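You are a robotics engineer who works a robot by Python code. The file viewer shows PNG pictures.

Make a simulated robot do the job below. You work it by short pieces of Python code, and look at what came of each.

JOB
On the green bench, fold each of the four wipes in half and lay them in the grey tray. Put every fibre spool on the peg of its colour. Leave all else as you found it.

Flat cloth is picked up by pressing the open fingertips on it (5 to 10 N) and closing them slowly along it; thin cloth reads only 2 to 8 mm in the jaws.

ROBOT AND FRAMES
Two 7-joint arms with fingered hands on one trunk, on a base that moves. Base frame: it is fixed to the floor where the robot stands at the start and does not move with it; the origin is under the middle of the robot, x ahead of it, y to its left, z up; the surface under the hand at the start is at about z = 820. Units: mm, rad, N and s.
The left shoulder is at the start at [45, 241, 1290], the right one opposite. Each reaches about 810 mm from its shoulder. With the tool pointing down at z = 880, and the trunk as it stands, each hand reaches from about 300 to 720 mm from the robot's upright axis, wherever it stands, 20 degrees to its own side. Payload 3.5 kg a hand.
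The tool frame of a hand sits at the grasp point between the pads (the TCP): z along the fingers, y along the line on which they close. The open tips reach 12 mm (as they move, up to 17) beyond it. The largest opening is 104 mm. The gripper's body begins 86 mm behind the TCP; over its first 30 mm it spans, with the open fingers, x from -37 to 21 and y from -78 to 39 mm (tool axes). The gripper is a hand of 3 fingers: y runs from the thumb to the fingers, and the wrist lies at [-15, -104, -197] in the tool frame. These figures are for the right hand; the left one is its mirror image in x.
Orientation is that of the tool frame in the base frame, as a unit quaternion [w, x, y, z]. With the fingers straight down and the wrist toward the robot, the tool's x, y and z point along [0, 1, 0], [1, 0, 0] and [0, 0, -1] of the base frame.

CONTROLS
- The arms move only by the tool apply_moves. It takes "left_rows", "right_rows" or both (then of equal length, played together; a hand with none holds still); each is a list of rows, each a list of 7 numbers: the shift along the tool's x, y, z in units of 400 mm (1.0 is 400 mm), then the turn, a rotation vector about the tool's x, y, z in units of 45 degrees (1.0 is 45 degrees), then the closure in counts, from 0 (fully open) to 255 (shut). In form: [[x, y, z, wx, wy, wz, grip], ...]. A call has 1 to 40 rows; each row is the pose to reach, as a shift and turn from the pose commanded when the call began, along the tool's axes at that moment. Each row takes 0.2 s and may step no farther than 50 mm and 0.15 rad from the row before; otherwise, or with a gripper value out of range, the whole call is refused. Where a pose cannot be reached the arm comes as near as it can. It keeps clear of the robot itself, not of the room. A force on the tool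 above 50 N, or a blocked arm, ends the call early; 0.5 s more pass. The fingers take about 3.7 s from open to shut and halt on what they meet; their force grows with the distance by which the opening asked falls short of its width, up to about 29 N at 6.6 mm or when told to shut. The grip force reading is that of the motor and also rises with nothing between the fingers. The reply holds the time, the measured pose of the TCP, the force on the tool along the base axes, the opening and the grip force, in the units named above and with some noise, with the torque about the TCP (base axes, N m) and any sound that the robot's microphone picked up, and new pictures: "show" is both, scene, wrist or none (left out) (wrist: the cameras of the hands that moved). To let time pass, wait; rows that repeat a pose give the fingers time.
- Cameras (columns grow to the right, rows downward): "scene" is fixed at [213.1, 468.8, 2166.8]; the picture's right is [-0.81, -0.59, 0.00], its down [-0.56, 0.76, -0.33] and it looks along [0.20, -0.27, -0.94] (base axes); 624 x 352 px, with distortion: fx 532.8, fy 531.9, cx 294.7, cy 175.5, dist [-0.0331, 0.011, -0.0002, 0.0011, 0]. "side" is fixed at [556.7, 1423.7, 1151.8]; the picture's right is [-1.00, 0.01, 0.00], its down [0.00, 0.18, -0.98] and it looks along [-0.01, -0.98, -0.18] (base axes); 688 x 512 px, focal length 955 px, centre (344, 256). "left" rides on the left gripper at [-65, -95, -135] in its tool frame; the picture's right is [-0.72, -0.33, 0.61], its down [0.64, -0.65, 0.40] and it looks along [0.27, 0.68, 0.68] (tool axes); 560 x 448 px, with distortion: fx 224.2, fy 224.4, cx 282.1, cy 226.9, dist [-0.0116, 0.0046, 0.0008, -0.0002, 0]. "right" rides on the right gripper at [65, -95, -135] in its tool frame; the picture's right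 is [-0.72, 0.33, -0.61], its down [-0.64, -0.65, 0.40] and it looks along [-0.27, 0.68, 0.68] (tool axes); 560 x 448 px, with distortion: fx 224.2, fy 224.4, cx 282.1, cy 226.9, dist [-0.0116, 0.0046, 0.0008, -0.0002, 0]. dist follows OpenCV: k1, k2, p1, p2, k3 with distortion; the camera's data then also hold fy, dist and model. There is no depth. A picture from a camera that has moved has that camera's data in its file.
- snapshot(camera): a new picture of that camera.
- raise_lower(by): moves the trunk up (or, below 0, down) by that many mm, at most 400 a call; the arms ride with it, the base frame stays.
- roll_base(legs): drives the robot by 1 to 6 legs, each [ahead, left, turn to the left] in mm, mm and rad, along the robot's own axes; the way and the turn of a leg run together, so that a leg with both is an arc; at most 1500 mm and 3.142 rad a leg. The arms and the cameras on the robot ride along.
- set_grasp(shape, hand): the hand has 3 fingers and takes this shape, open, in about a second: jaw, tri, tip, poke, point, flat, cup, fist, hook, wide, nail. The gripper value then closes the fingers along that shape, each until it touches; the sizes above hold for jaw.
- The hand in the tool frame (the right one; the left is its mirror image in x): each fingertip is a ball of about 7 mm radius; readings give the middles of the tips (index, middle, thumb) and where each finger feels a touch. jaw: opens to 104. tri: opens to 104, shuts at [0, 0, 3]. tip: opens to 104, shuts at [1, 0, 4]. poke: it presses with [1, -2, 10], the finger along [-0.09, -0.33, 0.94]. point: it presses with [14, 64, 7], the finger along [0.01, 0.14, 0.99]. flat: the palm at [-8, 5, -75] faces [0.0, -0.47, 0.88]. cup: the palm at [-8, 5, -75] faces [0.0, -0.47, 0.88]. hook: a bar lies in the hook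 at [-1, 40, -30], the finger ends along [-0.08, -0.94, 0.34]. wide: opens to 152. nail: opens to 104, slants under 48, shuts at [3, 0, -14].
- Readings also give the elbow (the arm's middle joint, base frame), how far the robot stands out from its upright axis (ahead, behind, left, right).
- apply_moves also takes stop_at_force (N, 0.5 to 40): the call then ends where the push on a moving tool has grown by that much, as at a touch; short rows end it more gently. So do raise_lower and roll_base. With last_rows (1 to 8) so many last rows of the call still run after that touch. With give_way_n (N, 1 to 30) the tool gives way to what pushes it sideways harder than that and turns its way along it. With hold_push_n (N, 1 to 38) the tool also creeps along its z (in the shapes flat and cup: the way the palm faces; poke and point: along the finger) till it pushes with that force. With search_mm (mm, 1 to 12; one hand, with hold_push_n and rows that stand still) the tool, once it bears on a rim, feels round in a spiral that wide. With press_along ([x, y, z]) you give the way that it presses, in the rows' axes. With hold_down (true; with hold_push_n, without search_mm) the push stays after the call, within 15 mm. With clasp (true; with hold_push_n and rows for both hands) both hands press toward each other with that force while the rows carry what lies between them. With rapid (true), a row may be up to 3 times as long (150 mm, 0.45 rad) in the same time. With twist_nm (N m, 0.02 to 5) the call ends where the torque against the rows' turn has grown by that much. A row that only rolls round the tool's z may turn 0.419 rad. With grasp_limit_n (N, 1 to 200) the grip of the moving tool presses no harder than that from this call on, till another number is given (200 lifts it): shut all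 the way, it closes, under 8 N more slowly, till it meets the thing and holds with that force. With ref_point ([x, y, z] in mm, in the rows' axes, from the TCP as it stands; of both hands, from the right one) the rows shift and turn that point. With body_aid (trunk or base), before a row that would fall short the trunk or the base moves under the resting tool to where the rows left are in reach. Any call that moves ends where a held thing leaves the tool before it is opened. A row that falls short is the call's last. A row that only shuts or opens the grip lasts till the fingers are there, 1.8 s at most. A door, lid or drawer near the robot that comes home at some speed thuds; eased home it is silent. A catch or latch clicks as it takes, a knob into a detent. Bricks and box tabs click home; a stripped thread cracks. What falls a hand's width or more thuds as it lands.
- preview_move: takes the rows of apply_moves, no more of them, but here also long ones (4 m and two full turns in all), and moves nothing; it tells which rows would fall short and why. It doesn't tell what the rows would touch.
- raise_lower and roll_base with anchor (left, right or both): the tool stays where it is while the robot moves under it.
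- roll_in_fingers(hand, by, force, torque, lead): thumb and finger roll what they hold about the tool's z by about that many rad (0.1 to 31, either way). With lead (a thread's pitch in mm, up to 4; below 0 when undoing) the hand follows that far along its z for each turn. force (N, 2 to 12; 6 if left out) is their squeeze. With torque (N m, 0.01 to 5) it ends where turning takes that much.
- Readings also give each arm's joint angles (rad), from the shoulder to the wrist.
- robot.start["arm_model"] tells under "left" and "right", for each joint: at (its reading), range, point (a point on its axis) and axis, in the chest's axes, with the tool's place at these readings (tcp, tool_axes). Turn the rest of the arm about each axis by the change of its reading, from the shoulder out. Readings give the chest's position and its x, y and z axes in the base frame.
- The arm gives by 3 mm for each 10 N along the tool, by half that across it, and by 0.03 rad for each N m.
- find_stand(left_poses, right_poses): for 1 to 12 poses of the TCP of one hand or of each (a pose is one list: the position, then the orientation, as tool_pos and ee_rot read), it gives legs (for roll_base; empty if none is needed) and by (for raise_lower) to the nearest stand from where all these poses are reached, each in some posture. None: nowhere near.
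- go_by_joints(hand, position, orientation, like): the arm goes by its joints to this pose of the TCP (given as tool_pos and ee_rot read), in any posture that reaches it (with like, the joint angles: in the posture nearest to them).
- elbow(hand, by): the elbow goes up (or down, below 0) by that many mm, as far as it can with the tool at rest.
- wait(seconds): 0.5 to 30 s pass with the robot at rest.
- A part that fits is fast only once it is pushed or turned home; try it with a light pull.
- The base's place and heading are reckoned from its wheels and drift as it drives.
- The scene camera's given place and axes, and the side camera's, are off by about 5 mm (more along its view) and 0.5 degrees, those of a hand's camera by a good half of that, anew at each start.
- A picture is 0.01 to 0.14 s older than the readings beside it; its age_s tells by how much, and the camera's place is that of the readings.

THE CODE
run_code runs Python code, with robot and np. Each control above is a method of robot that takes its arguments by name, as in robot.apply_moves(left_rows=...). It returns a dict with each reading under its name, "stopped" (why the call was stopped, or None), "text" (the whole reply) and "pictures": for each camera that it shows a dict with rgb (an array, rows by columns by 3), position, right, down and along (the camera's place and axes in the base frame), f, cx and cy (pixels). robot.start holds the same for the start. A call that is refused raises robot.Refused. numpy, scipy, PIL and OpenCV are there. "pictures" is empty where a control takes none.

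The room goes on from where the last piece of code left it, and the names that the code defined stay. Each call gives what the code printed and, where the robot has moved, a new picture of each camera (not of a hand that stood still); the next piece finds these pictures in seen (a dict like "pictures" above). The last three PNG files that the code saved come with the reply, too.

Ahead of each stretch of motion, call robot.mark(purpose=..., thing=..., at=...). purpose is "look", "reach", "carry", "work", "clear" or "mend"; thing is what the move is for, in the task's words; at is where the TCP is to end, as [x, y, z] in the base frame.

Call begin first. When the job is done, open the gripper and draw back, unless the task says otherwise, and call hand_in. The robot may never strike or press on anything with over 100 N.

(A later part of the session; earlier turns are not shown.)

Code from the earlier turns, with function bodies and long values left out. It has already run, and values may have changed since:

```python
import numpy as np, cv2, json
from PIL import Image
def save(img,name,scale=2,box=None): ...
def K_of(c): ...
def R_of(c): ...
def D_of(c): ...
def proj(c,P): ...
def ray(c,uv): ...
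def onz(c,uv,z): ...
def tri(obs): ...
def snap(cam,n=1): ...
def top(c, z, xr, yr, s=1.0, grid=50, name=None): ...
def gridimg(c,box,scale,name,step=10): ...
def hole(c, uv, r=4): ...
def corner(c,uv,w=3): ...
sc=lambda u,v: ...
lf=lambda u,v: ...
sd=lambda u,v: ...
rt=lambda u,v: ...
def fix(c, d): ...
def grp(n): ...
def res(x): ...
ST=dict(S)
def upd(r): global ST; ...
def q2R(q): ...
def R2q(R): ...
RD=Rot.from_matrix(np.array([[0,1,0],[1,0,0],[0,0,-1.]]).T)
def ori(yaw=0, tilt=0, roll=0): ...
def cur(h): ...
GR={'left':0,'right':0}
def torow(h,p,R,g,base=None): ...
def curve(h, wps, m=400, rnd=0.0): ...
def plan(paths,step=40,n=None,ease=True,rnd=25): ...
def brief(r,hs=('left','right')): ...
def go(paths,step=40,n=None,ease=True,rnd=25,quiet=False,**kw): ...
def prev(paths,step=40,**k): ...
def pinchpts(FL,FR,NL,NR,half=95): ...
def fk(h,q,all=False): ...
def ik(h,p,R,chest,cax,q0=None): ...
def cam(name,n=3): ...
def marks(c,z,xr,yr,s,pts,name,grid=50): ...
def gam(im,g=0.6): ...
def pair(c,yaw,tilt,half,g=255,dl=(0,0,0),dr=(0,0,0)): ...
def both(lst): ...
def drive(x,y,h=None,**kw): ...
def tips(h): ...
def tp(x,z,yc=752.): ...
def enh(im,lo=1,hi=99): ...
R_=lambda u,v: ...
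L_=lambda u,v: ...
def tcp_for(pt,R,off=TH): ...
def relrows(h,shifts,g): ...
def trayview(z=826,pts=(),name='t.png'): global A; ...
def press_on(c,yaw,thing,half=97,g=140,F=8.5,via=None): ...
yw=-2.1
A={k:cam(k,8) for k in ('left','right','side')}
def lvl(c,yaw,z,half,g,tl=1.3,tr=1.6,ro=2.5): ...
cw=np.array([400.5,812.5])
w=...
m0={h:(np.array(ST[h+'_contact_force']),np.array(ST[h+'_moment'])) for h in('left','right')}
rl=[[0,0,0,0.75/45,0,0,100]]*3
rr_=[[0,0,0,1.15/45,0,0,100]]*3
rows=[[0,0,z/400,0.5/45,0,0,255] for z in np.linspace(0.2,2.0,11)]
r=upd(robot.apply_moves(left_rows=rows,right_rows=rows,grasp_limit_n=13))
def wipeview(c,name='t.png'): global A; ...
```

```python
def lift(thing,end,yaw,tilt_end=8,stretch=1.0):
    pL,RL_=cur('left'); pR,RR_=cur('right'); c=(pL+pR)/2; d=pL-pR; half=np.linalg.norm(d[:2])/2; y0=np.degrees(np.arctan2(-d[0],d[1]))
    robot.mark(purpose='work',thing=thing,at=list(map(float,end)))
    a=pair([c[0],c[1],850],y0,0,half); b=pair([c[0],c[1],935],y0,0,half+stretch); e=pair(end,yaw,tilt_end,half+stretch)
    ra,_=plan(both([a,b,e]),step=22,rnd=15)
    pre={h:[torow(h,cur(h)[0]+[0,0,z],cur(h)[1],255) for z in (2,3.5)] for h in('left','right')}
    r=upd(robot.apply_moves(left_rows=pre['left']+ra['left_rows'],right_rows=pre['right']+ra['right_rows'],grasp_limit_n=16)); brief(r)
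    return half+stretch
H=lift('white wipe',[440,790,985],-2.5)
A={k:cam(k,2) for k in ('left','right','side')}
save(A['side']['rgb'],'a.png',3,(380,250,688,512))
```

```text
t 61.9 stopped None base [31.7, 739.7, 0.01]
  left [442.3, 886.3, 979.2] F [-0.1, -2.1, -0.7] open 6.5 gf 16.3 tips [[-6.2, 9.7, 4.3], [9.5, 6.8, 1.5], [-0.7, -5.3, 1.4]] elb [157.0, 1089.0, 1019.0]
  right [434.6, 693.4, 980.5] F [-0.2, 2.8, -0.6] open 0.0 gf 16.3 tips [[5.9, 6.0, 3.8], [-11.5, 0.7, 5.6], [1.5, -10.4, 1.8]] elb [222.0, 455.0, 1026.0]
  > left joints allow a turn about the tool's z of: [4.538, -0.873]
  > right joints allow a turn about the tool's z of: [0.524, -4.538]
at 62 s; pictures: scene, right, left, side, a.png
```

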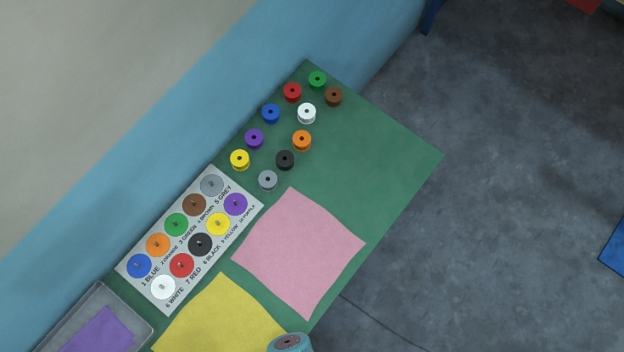

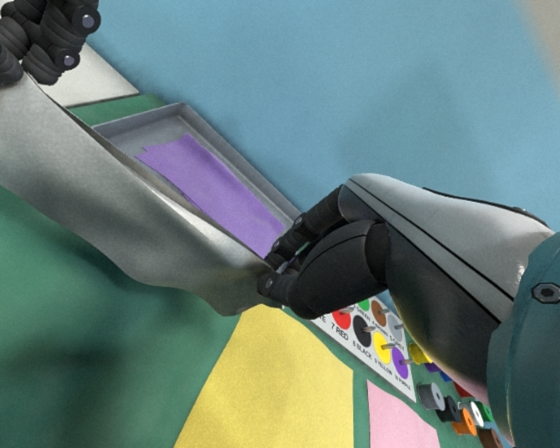

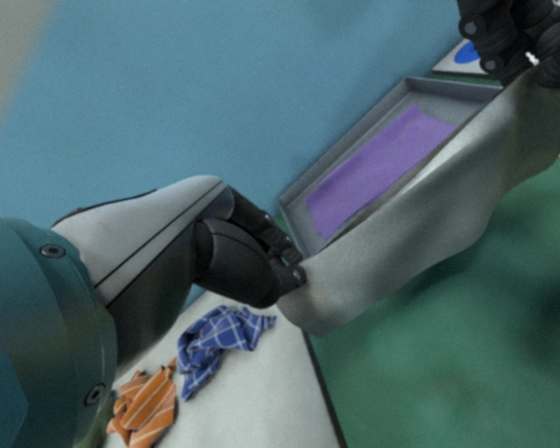

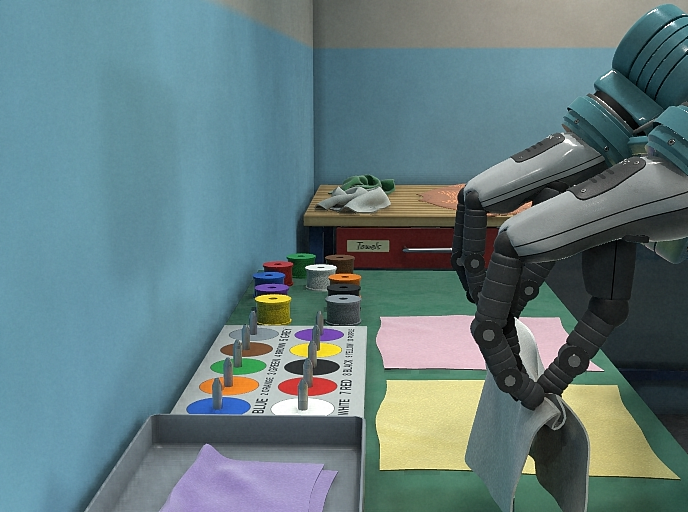

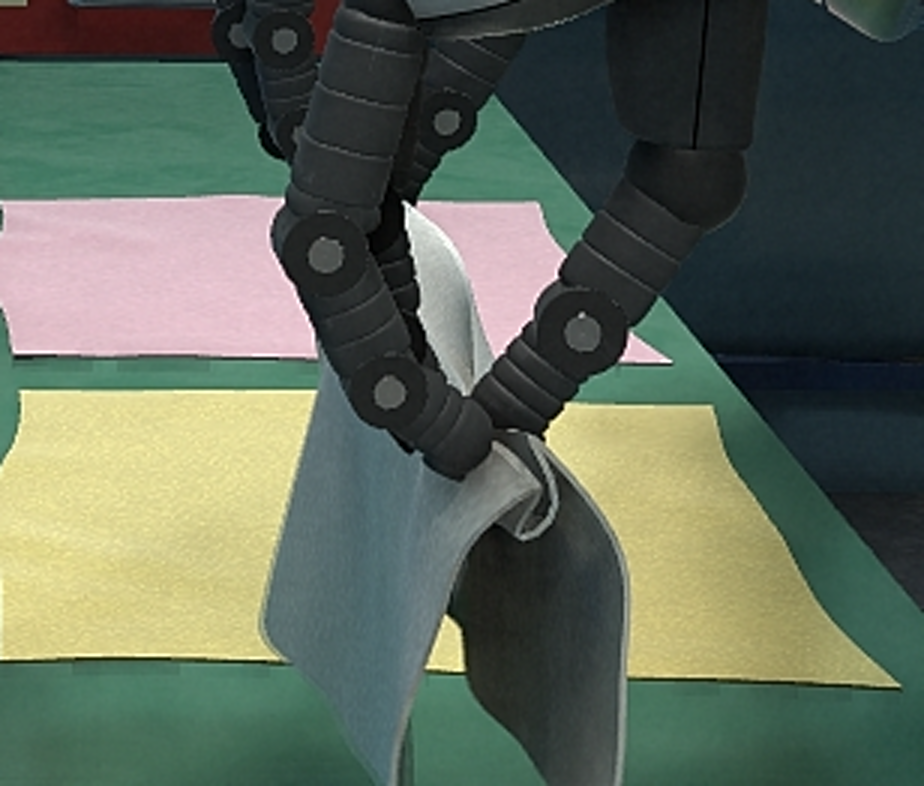

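```python
print(H)
path=both([pair(tp(520,935),-2.5,12,H-0.5),pair(tp(575,905),-2.5,15,H-1),pair(tp(622,885),-2.5,15,H-1),pair(tp(672,872),-2.5,15,H-1.5)])
robot.mark(purpose='carry',thing='white wipe',at=tp(672,872))
r=go(path,step=22)
trayview(832)
```

```text
96.5569986971127
t 66.2 stopped None base [31.7, 739.7, 0.01]
  left [676.3, 844.3, 871.8] F [-0.1, 0.1, -0.2] open 6.5 gf 15.6 tips [[-6.2, 9.7, 4.3], [9.5, 6.8, 1.5], [-0.7, -5.3, 1.4]] elb [276.0, 991.0, 1064.0]
  right [667.8, 654.7, 871.3] F [-0.2, 0.9, 0.0] open 0.0 gf 15.7 tips [[5.9, 6.0, 3.8], [-11.5, 0.7, 5.6], [1.5, -10.4, 1.8]] elb [291.0, 484.0, 1074.0]
  > left joints allow a turn about the tool's z of: [0.698, -1.047]
  > right joints allow a turn about the tool's z of: [0.873, -0.873]
at 66 s; pictures: scene, right, left, side, t.png
```

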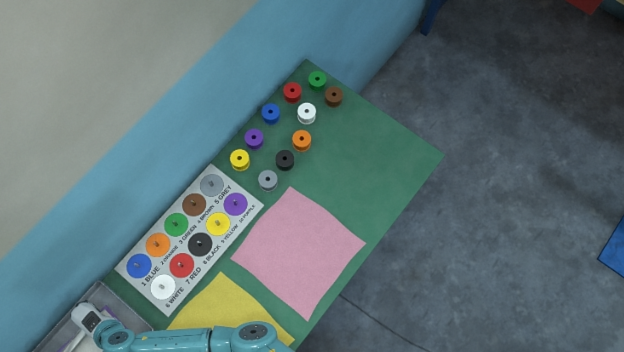

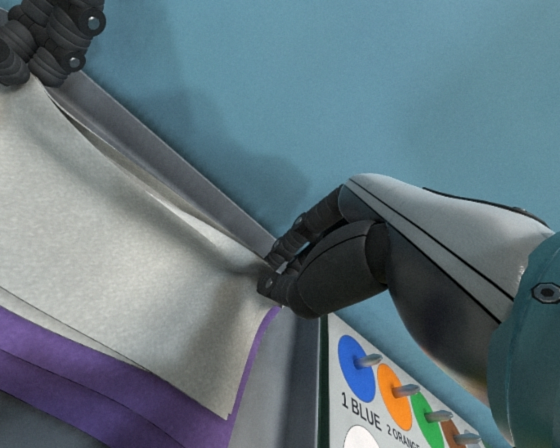

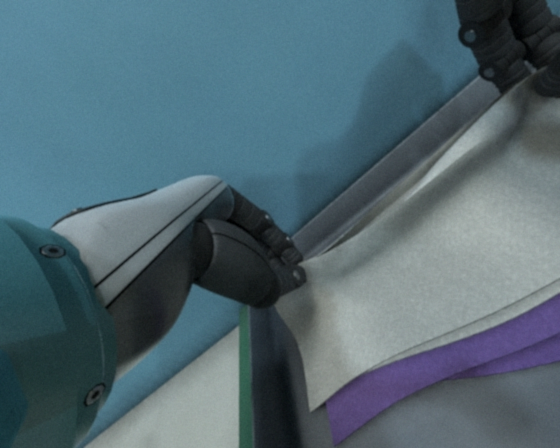

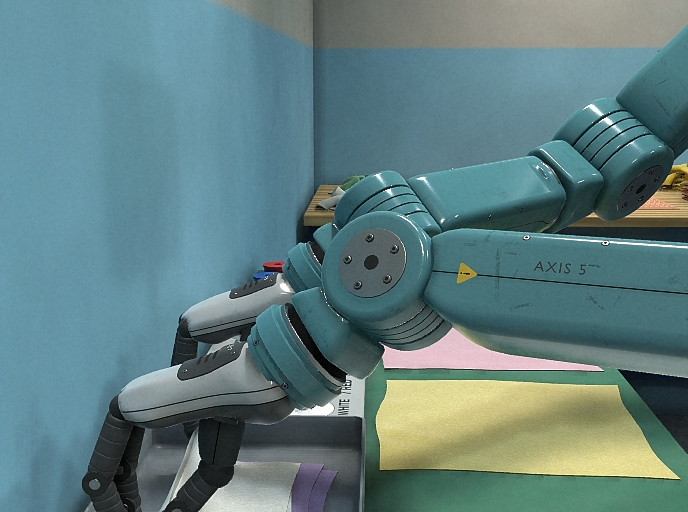

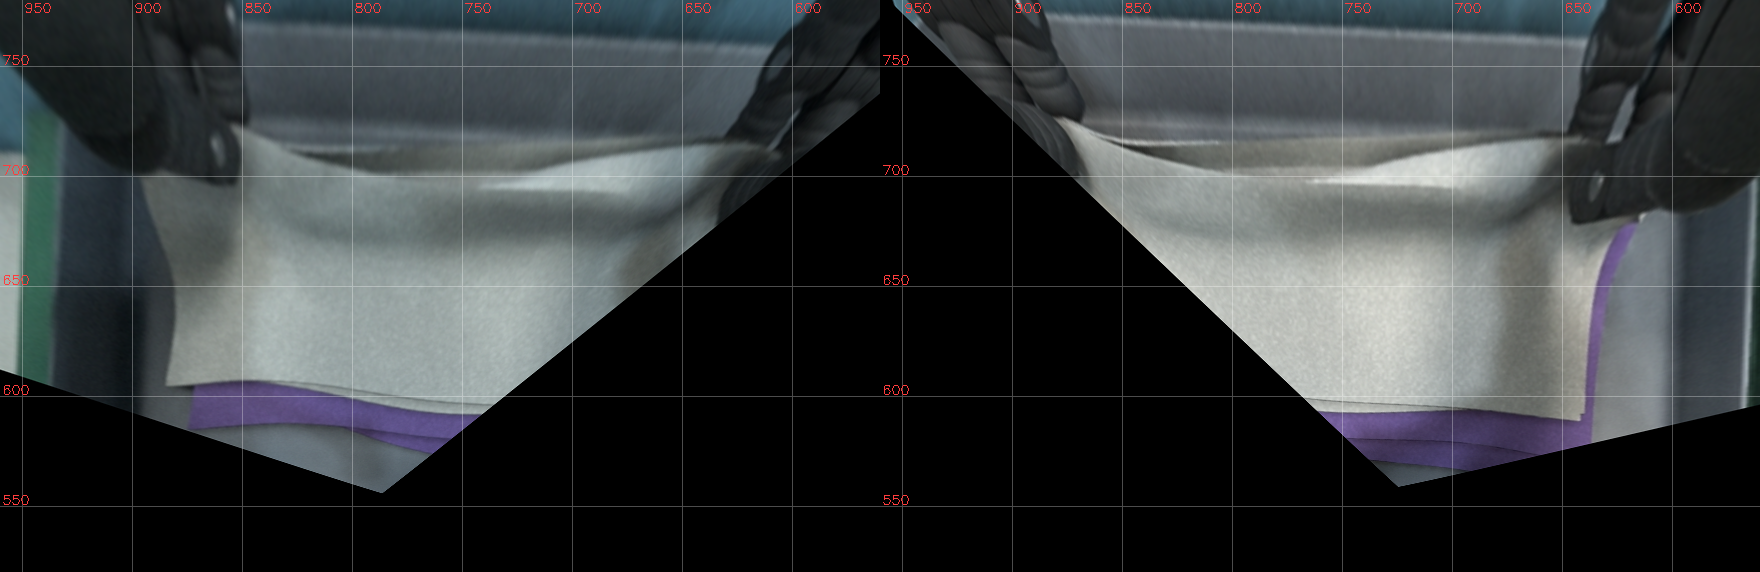

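```python
def release(thing,x,z,half,g=185,endx=625,endz=940):
    robot.mark(purpose='clear',thing=thing,at=tp(endx,endz))
    rows=[[0,0,0,0,0,0,g]]
    GR.update(left=g,right=g)
    rr,_=plan(both([pair(tp(x-3,z+25),-2.5,15,half,g),pair(tp(endx,endz),-2.5,15,half,g)]),step=25,rnd=10)
    r=upd(robot.apply_moves(left_rows=rows+rr['left_rows'],right_rows=rows+rr['right_rows'])); brief(r)
release('white wipe',672,872,95)
trayview(834)
save(A['side']['rgb'],'a.png',5,(100,400,380,512))
```

```text
t 68.7 stopped None base [31.7, 739.7, 0.01]
  left [629.0, 848.6, 939.1] F [-0.1, 0.4, -0.5] open 29.8 gf 0.0 tips [[-5.8, 22.4, 3.8], [10.8, 20.9, 4.5], [0.4, -21.9, 3.2]] elb [256.0, 1033.0, 1052.0]
  right [619.9, 657.7, 939.4] F [0.9, 0.5, -0.6] open 27.0 gf 0.1 tips [[6.5, 20.9, 3.9], [-10.9, 21.9, 3.6], [0.4, -22.6, 2.9]] elb [275.0, 450.0, 1064.0]
  > left joints allow a turn about the tool's z of: [1.92, -1.745]
  > right joints allow a turn about the tool's z of: [1.571, -2.094]
at 69 s; pictures: scene, right, left, side, t.png, a.png
```

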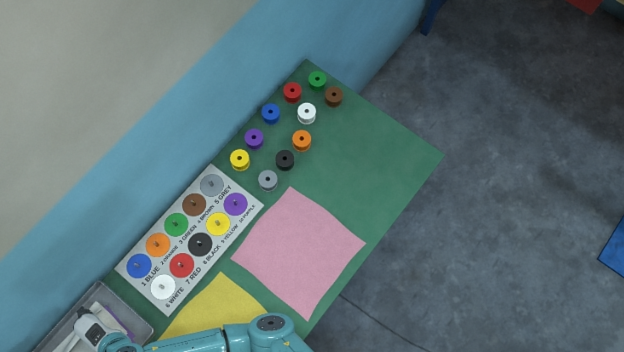

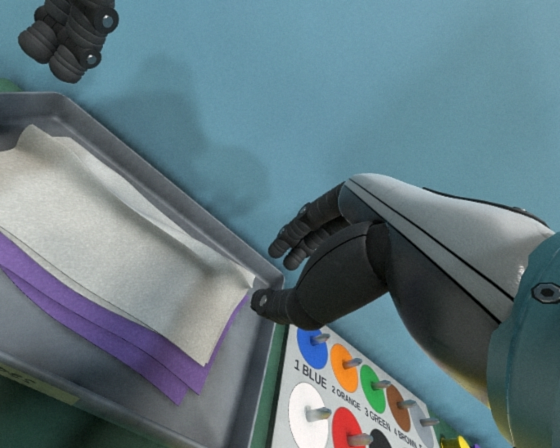

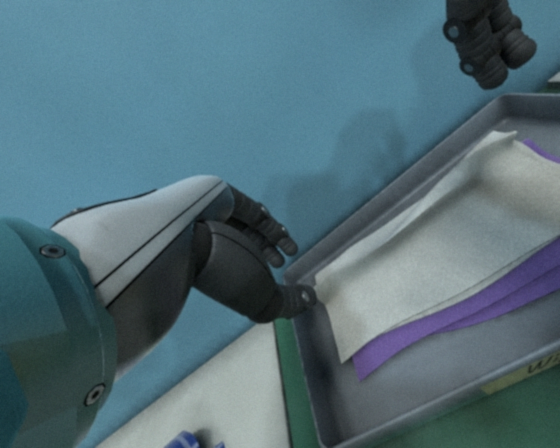

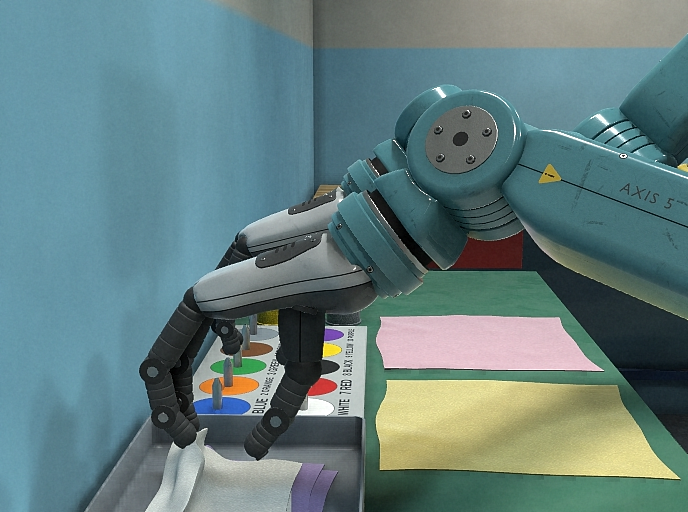

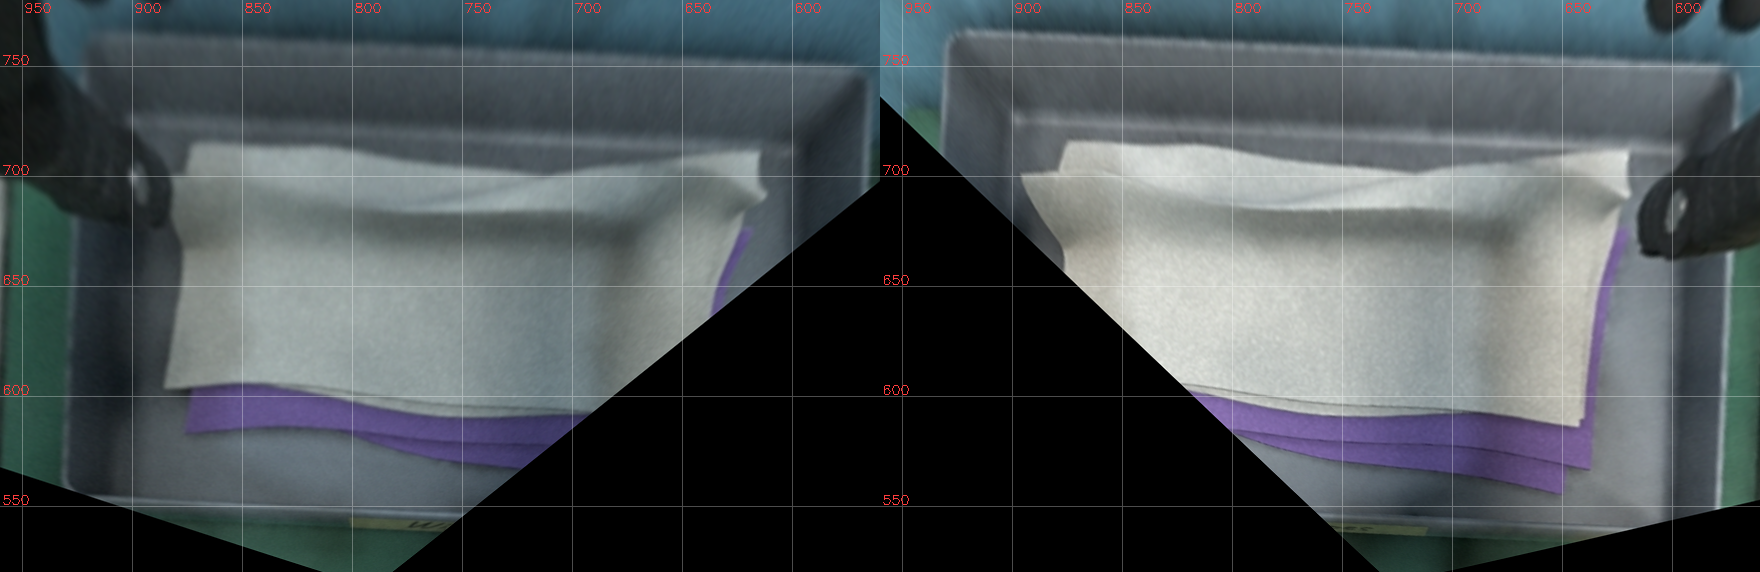

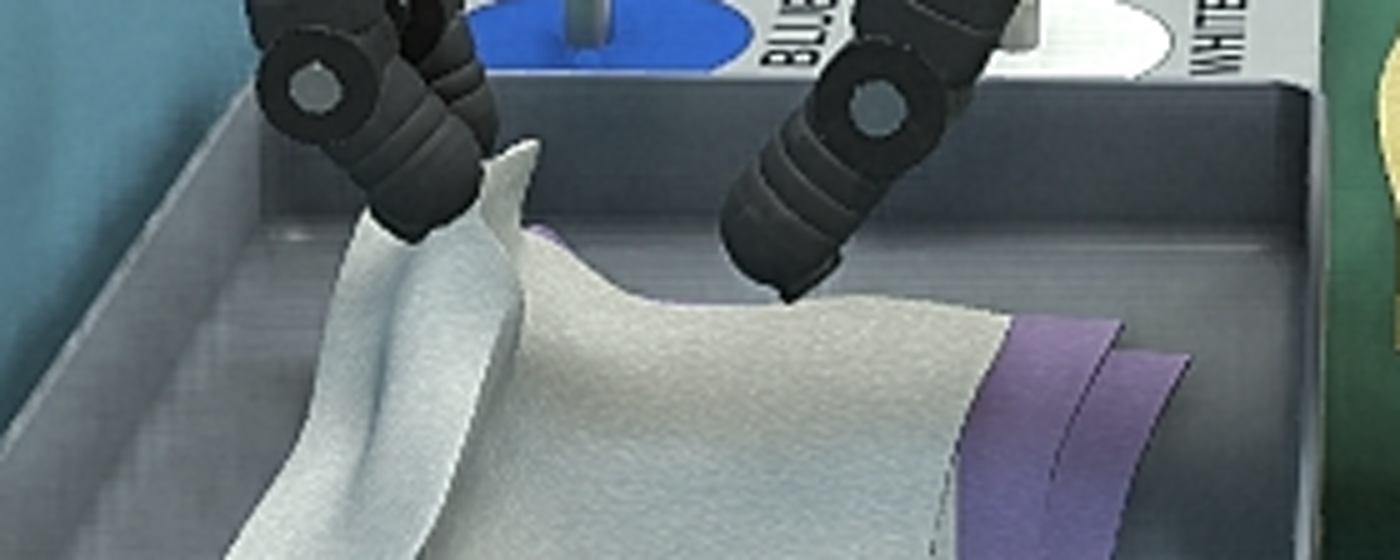

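```python
A={k:cam(k,6) for k in ('left','right','side')}
OFF=np.array([3.8,-13,0])
Sd=dict(A['side']); Sd['position']=Sd['position']+OFF
def curve_match(side_px,k,z0,xy_rect):
    # side ray against the sheet of rays through a curve seen by hand camera k (given as rectified points at z0)
    d=ray(Sd,[side_px])[0]; best=None
    xy=np.array(xy_rect,float); o=np.argsort(xy[:,1]); xy=xy[o]; c=A[k]['position']
    for t in np.arange(500,900,0.5):
        P=Sd['position']+d*t; q=c+(P-c)*(z0-c[2])/(P[2]-c[2])
        if xy[0,1]<=q[1]<=xy[-1,1]:
            e=abs(q[0]-np.interp(q[1],xy[:,1],xy[:,0]))
            if best is None or e<best[0]: best=(e,P)
    return None if best is None else (round(best[0],1),best[1].round(1))
s5=lambda u,v:(100+u/5-0.4,400+v/5-0.4)
crestA=[(683,680),(686,720),(684,770),(688,810),(697,840),(702,865),(701,895)]
crestB=[(711,620),(708,670),(701,715),(705,760),(713,800),(715,875)]
for p in[(523,295),(490,360),(455,455),(415,558)]: print('A',curve_match(s5(*p),'right',834,crestA))
for p in[(345,260),(315,380),(300,440),(228,556)]: print('B',curve_match(s5(*p),'right',834,crestB))
save(enh(A['right']['rgb'][110:400,0:290]),'a.png',4)
save(enh(A['left']['rgb'][110:400,290:560]),'b.png',4)
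```

```text
A (np.float64(0.0), array([659.6, 715. , 863.3]))
A (np.float64(0.1), array([662.2, 732.5, 860.3]))
A (np.float64(0.1), array([663.3, 760.8, 858. ]))
A (np.float64(0.0), array([654.8, 846. , 882.7]))
B (np.float64(0.0), array([697.4, 657.4, 845.8]))
B (np.float64(0.1), array([694.8, 699.9, 843.1]))
B (np.float64(0.0), array([693.4, 721. , 842.5]))
B (np.float64(0.0), array([693. , 777.2, 850.3]))
at 69 s; pictures: a.png, b.png
```

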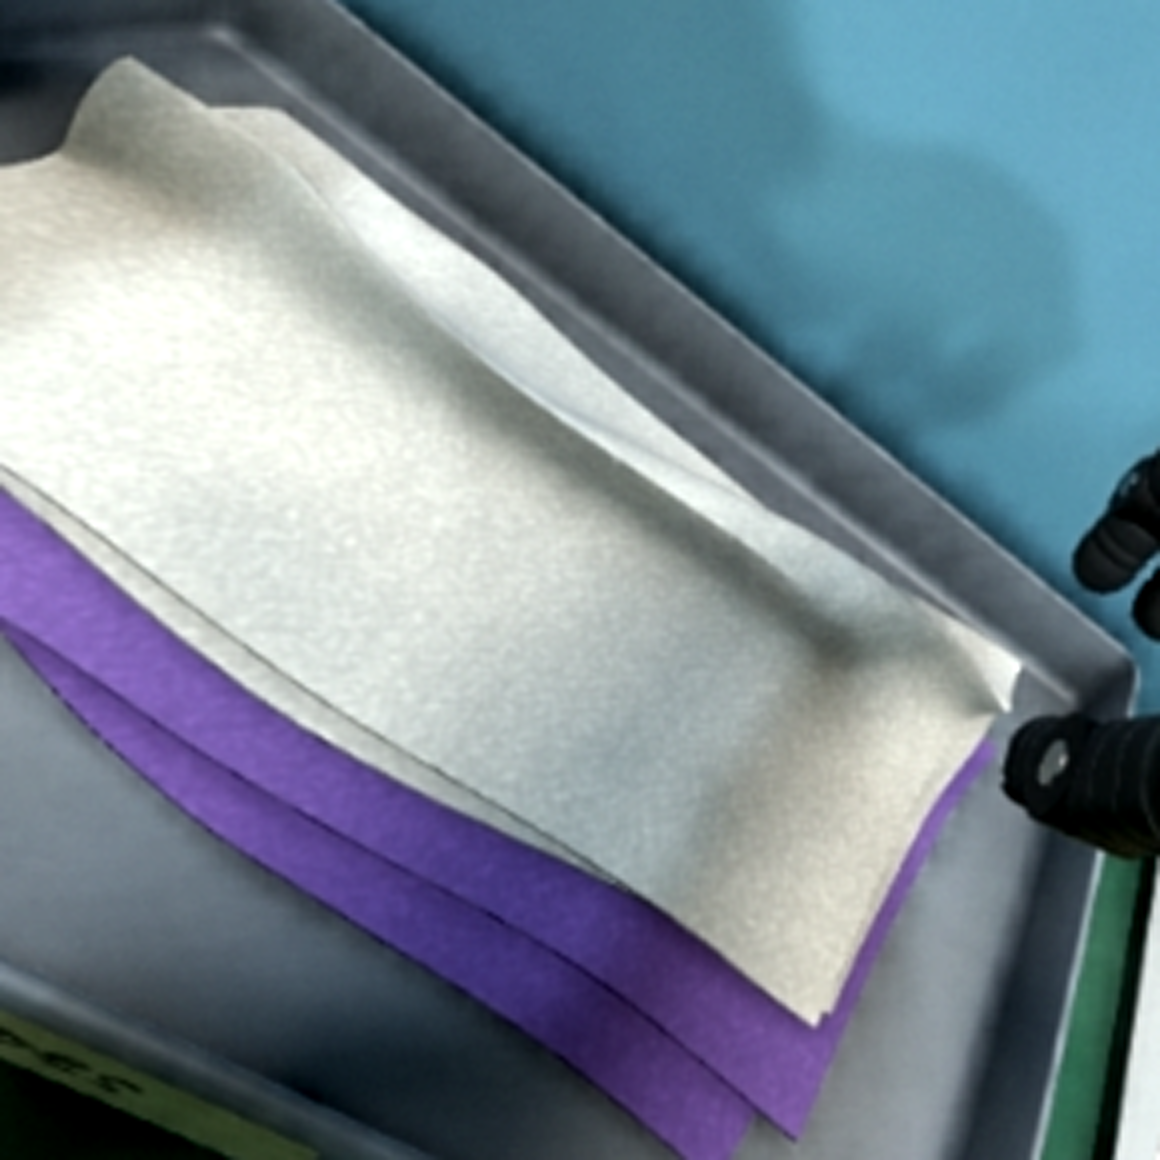

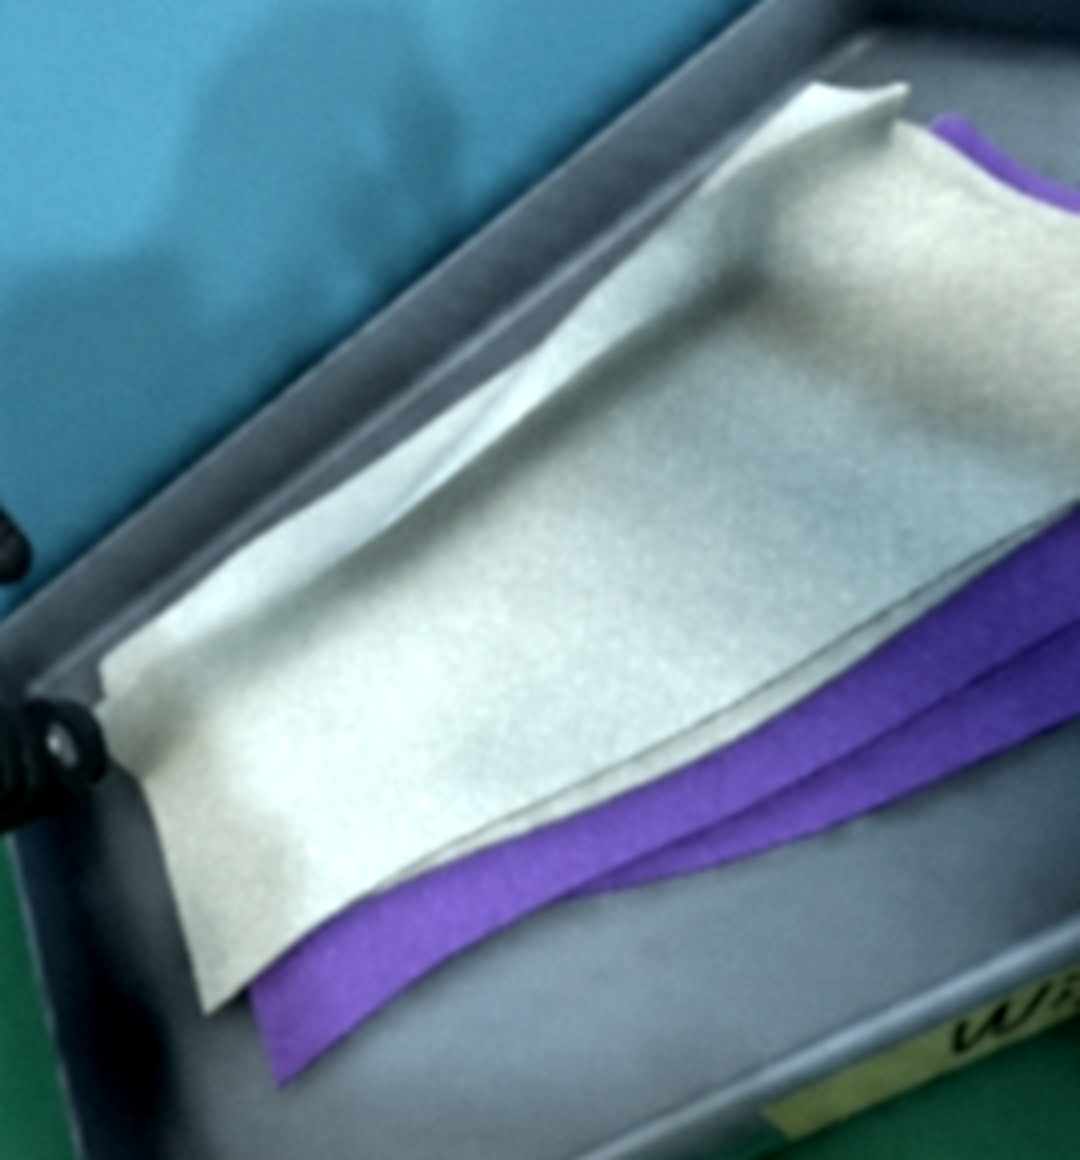

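```python
robot.mark(purpose='mend',thing='white wipe',at=[663.,768.,855.])
Rl=ori(-2.5,15)
path={'left':[([660,772,900],Rl,180),([663,768,855],Rl,180)],'right':[([545,590,945],ori(-2.5,12),180),([510,570,945],ori(-2.5,10),180)]}
r=go(path,step=25,rnd=15)
trayview(850)
save(A['side']['rgb'],'a.png',5,(100,400,380,512))
```

```text
t 71.0 stopped None base [31.7, 739.7, 0.01]
  left [663.5, 767.5, 855.5] F [0.2, 0.6, -0.1] open 31.1 gf 0.1 tips [[-5.8, 22.4, 3.8], [11.4, 21.6, 4.0], [-0.7, -23.2, 2.9]] elb [291.0, 950.0, 1080.0]
  right [511.0, 568.9, 945.1] F [0.2, 0.6, 0.2] open 29.0 gf 0.1 tips [[6.1, 22.9, 4.1], [-11.2, 22.2, 4.0], [-0.4, -22.5, 3.1]] elb [204.0, 343.0, 1062.0]
  > left joints allow a turn about the tool's z of: [0.698, -0.698]
  > right joints allow a turn about the tool's z of: [1.396, -4.189]
at 71 s; pictures: scene, right, left, side, t.png, a.png
```

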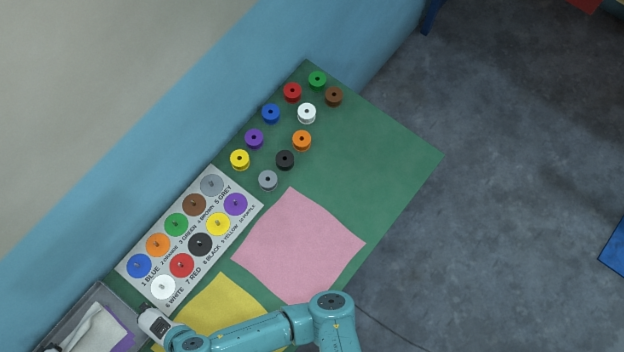

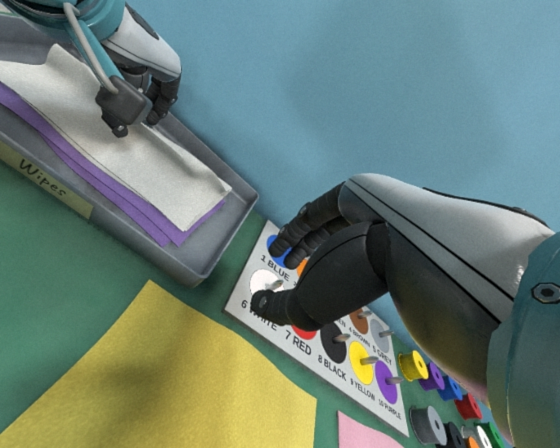

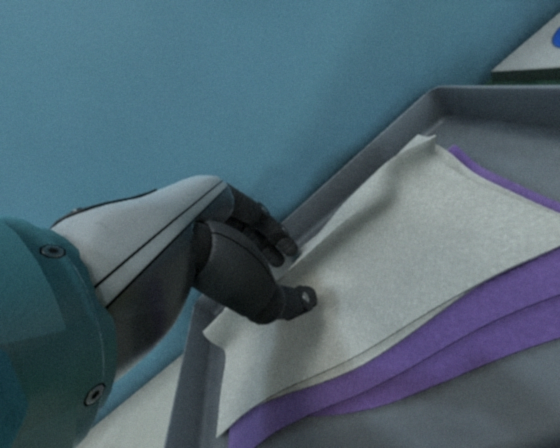

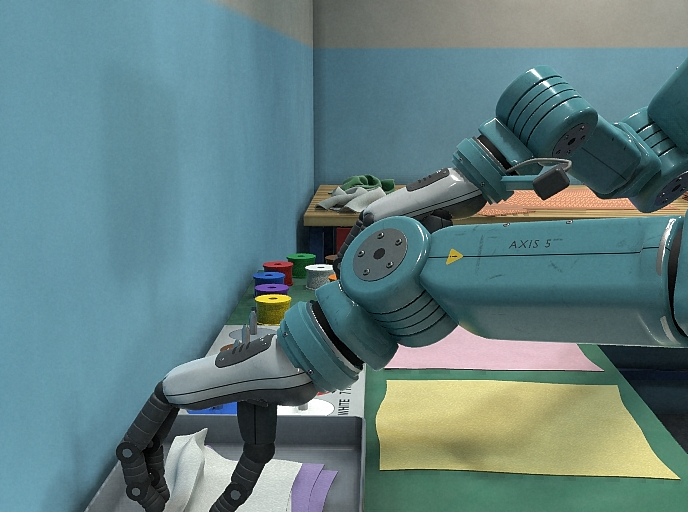

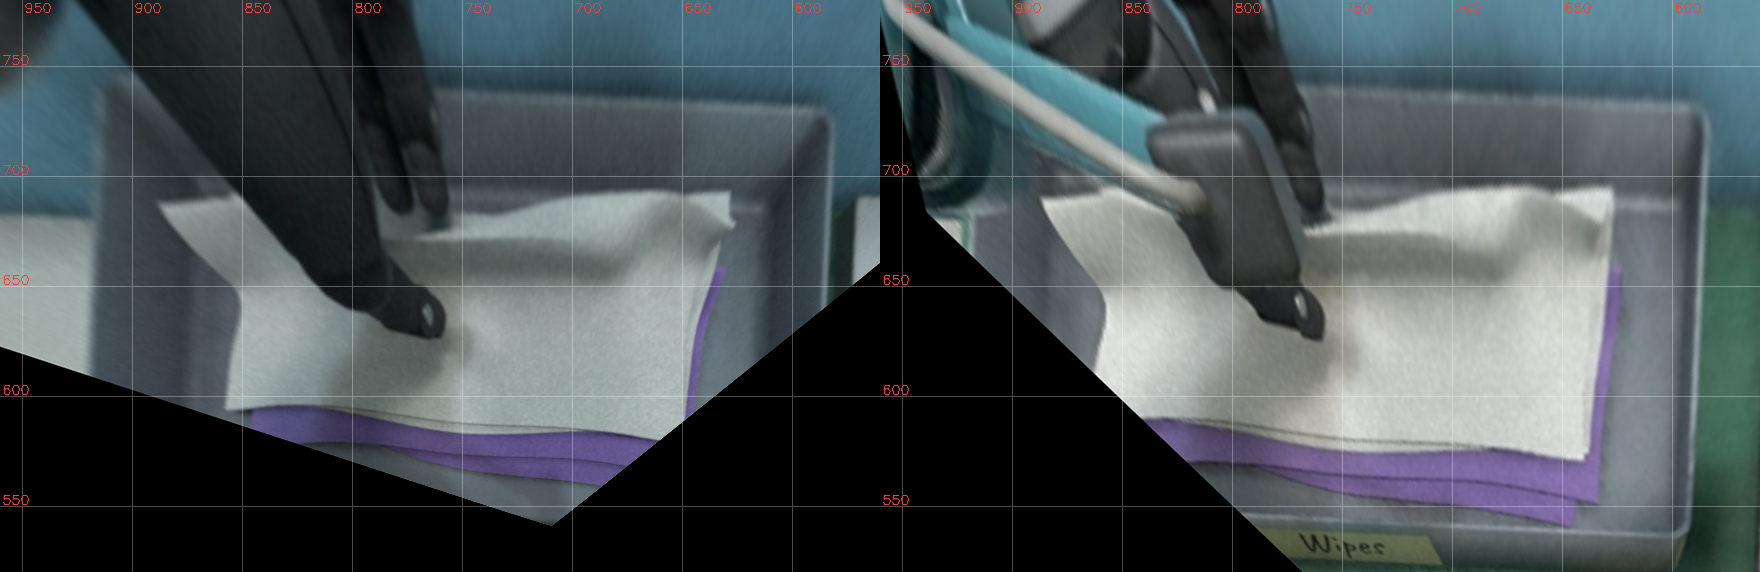

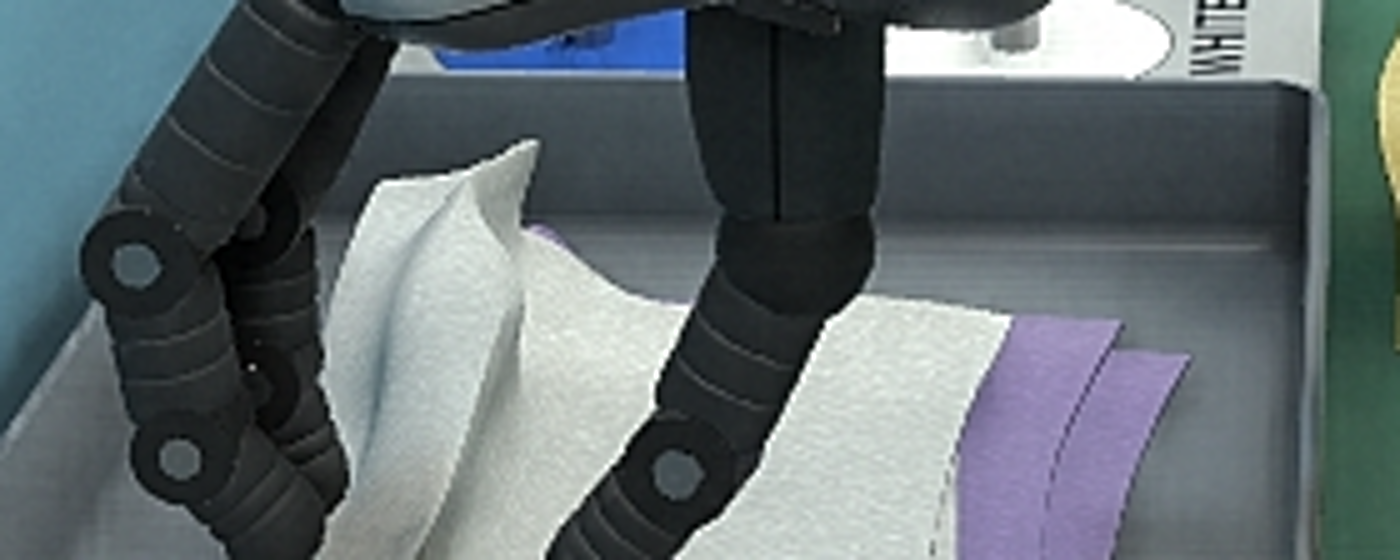

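```python
p0,R0=cur('left')
rows=[torow('left',p0+[-1,0,-2],R0,220),torow('left',p0+[-1,0,-2],R0,255),torow('left',p0+[-1,0,-2],R0,255)]
r=upd(robot.apply_moves(left_rows=rows,grasp_limit_n=9)); brief(r,['left']); GR['left']=255
robot.mark(purpose='mend',thing='white wipe',at=[680.,768.,880.])
r=go({'left':[([667,768,876],ori(-2.5,20),255),([680,768,881],ori(-2.5,26),255)]},step=10,rnd=6)
trayview(850)
save(A['side']['rgb'],'a.png',5,(100,380,380,512))
```

```text
t 73.3 stopped None base [31.7, 739.7, 0.01]
  left [661.7, 767.7, 853.5] F [-0.2, 0.3, 0.0] open 0.0 gf 8.7 tips [[-5.9, 2.3, 3.9], [11.5, 0.3, 4.6], [0.4, -9.5, 4.5]] elb [293.0, 953.0, 1081.0]
  > left joints allow a turn about the tool's z of: [0.698, -0.698]
t 75.6 stopped None base [31.7, 739.7, 0.01]
  left [680.0, 767.8, 881.1] F [-0.4, 0.9, -0.3] open 0.0 gf 9.5 tips [[-5.9, 2.3, 3.9], [11.5, 0.3, 4.6], [0.4, -9.5, 4.5]] elb [285.0, 960.0, 1072.0]
  > left joints allow a turn about the tool's z of: [0.873, -0.698]
at 76 s; pictures: scene, left, side, t.png, a.png
```

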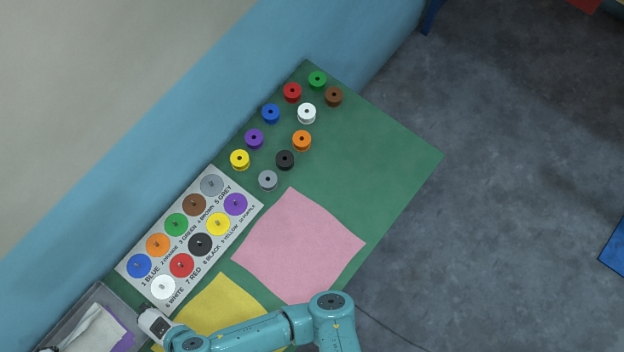

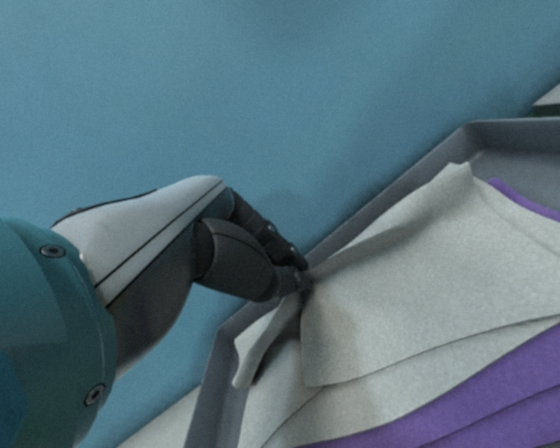

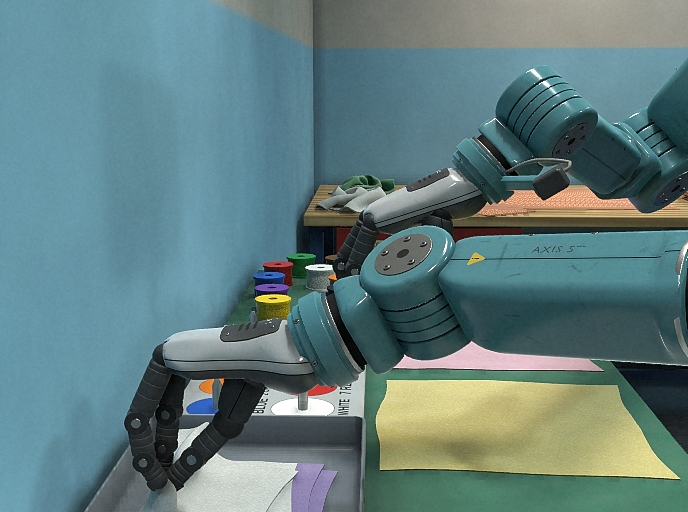

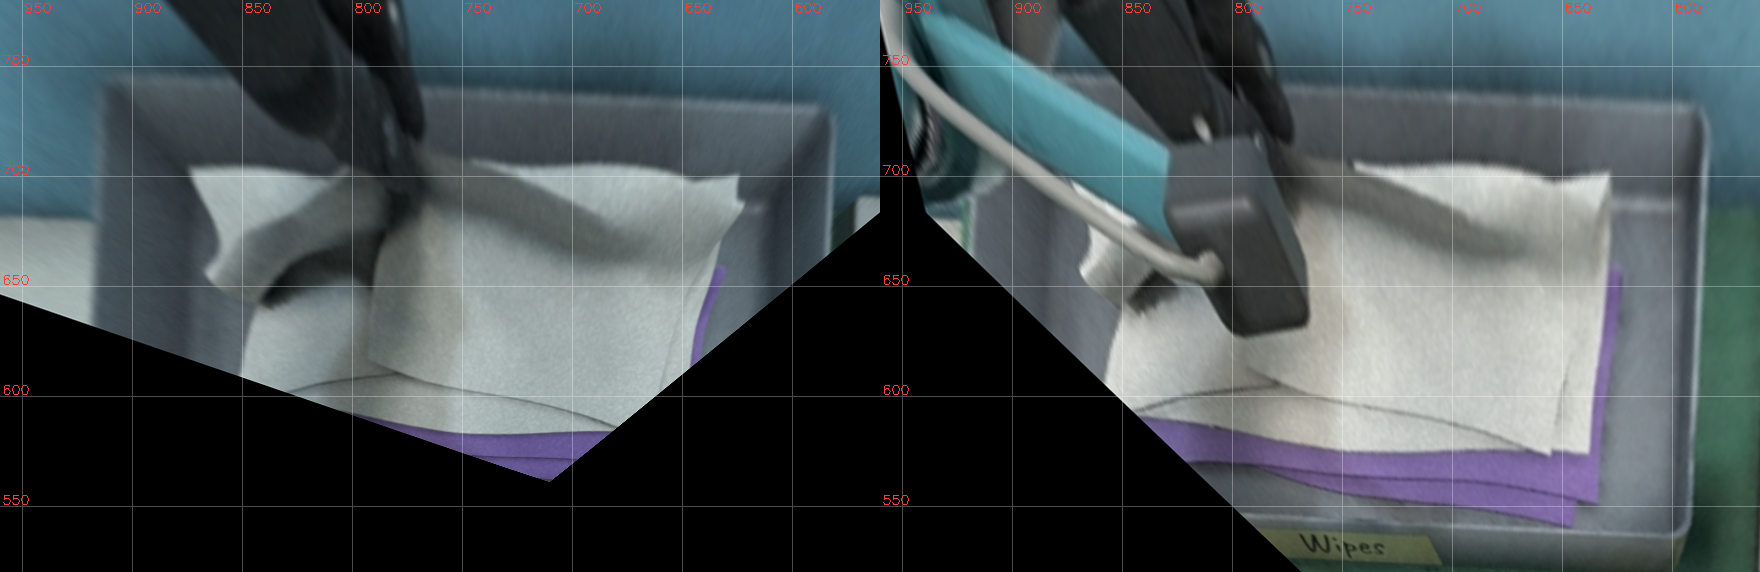

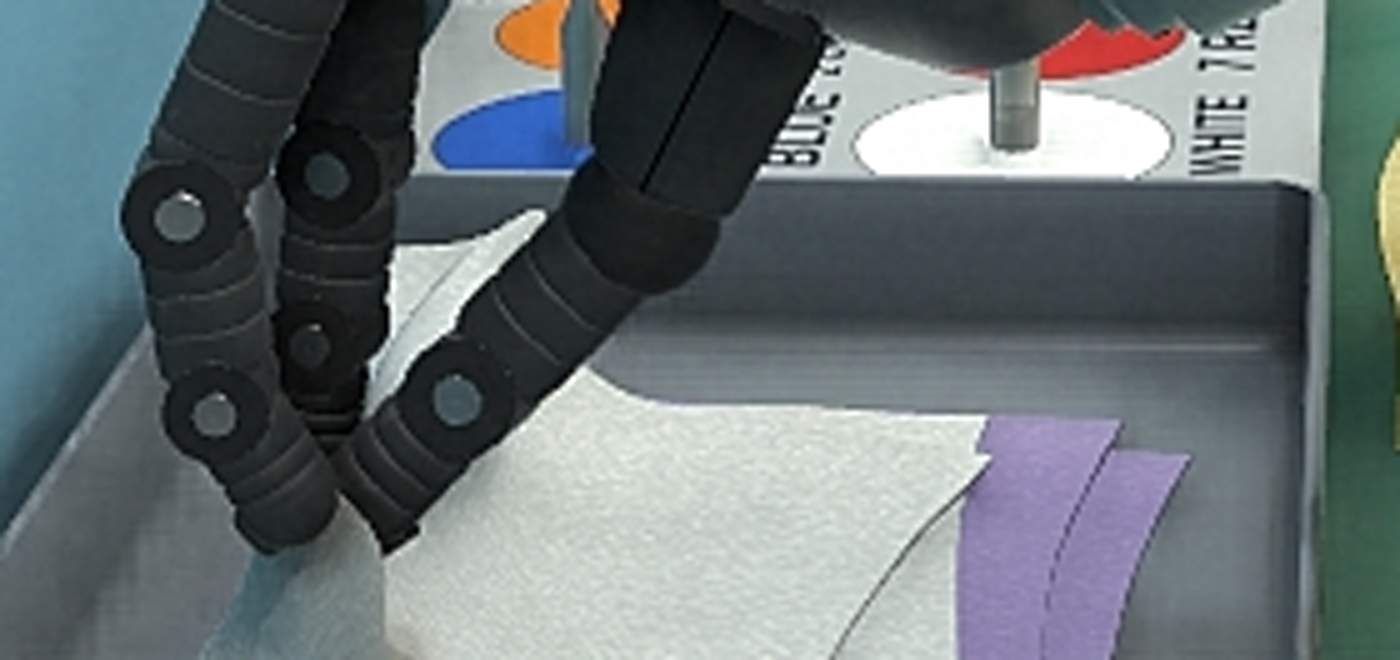

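```python
A={k:cam(k,6) for k in ('left','right','side')}
save(enh(gam(A['left']['rgb'][120:448,190:560],0.8)),'a.png',4)
save(enh(A['right']['rgb'][10:270,0:280]),'b.png',4)
```

```text
at 76 s; pictures: a.png, b.png
```

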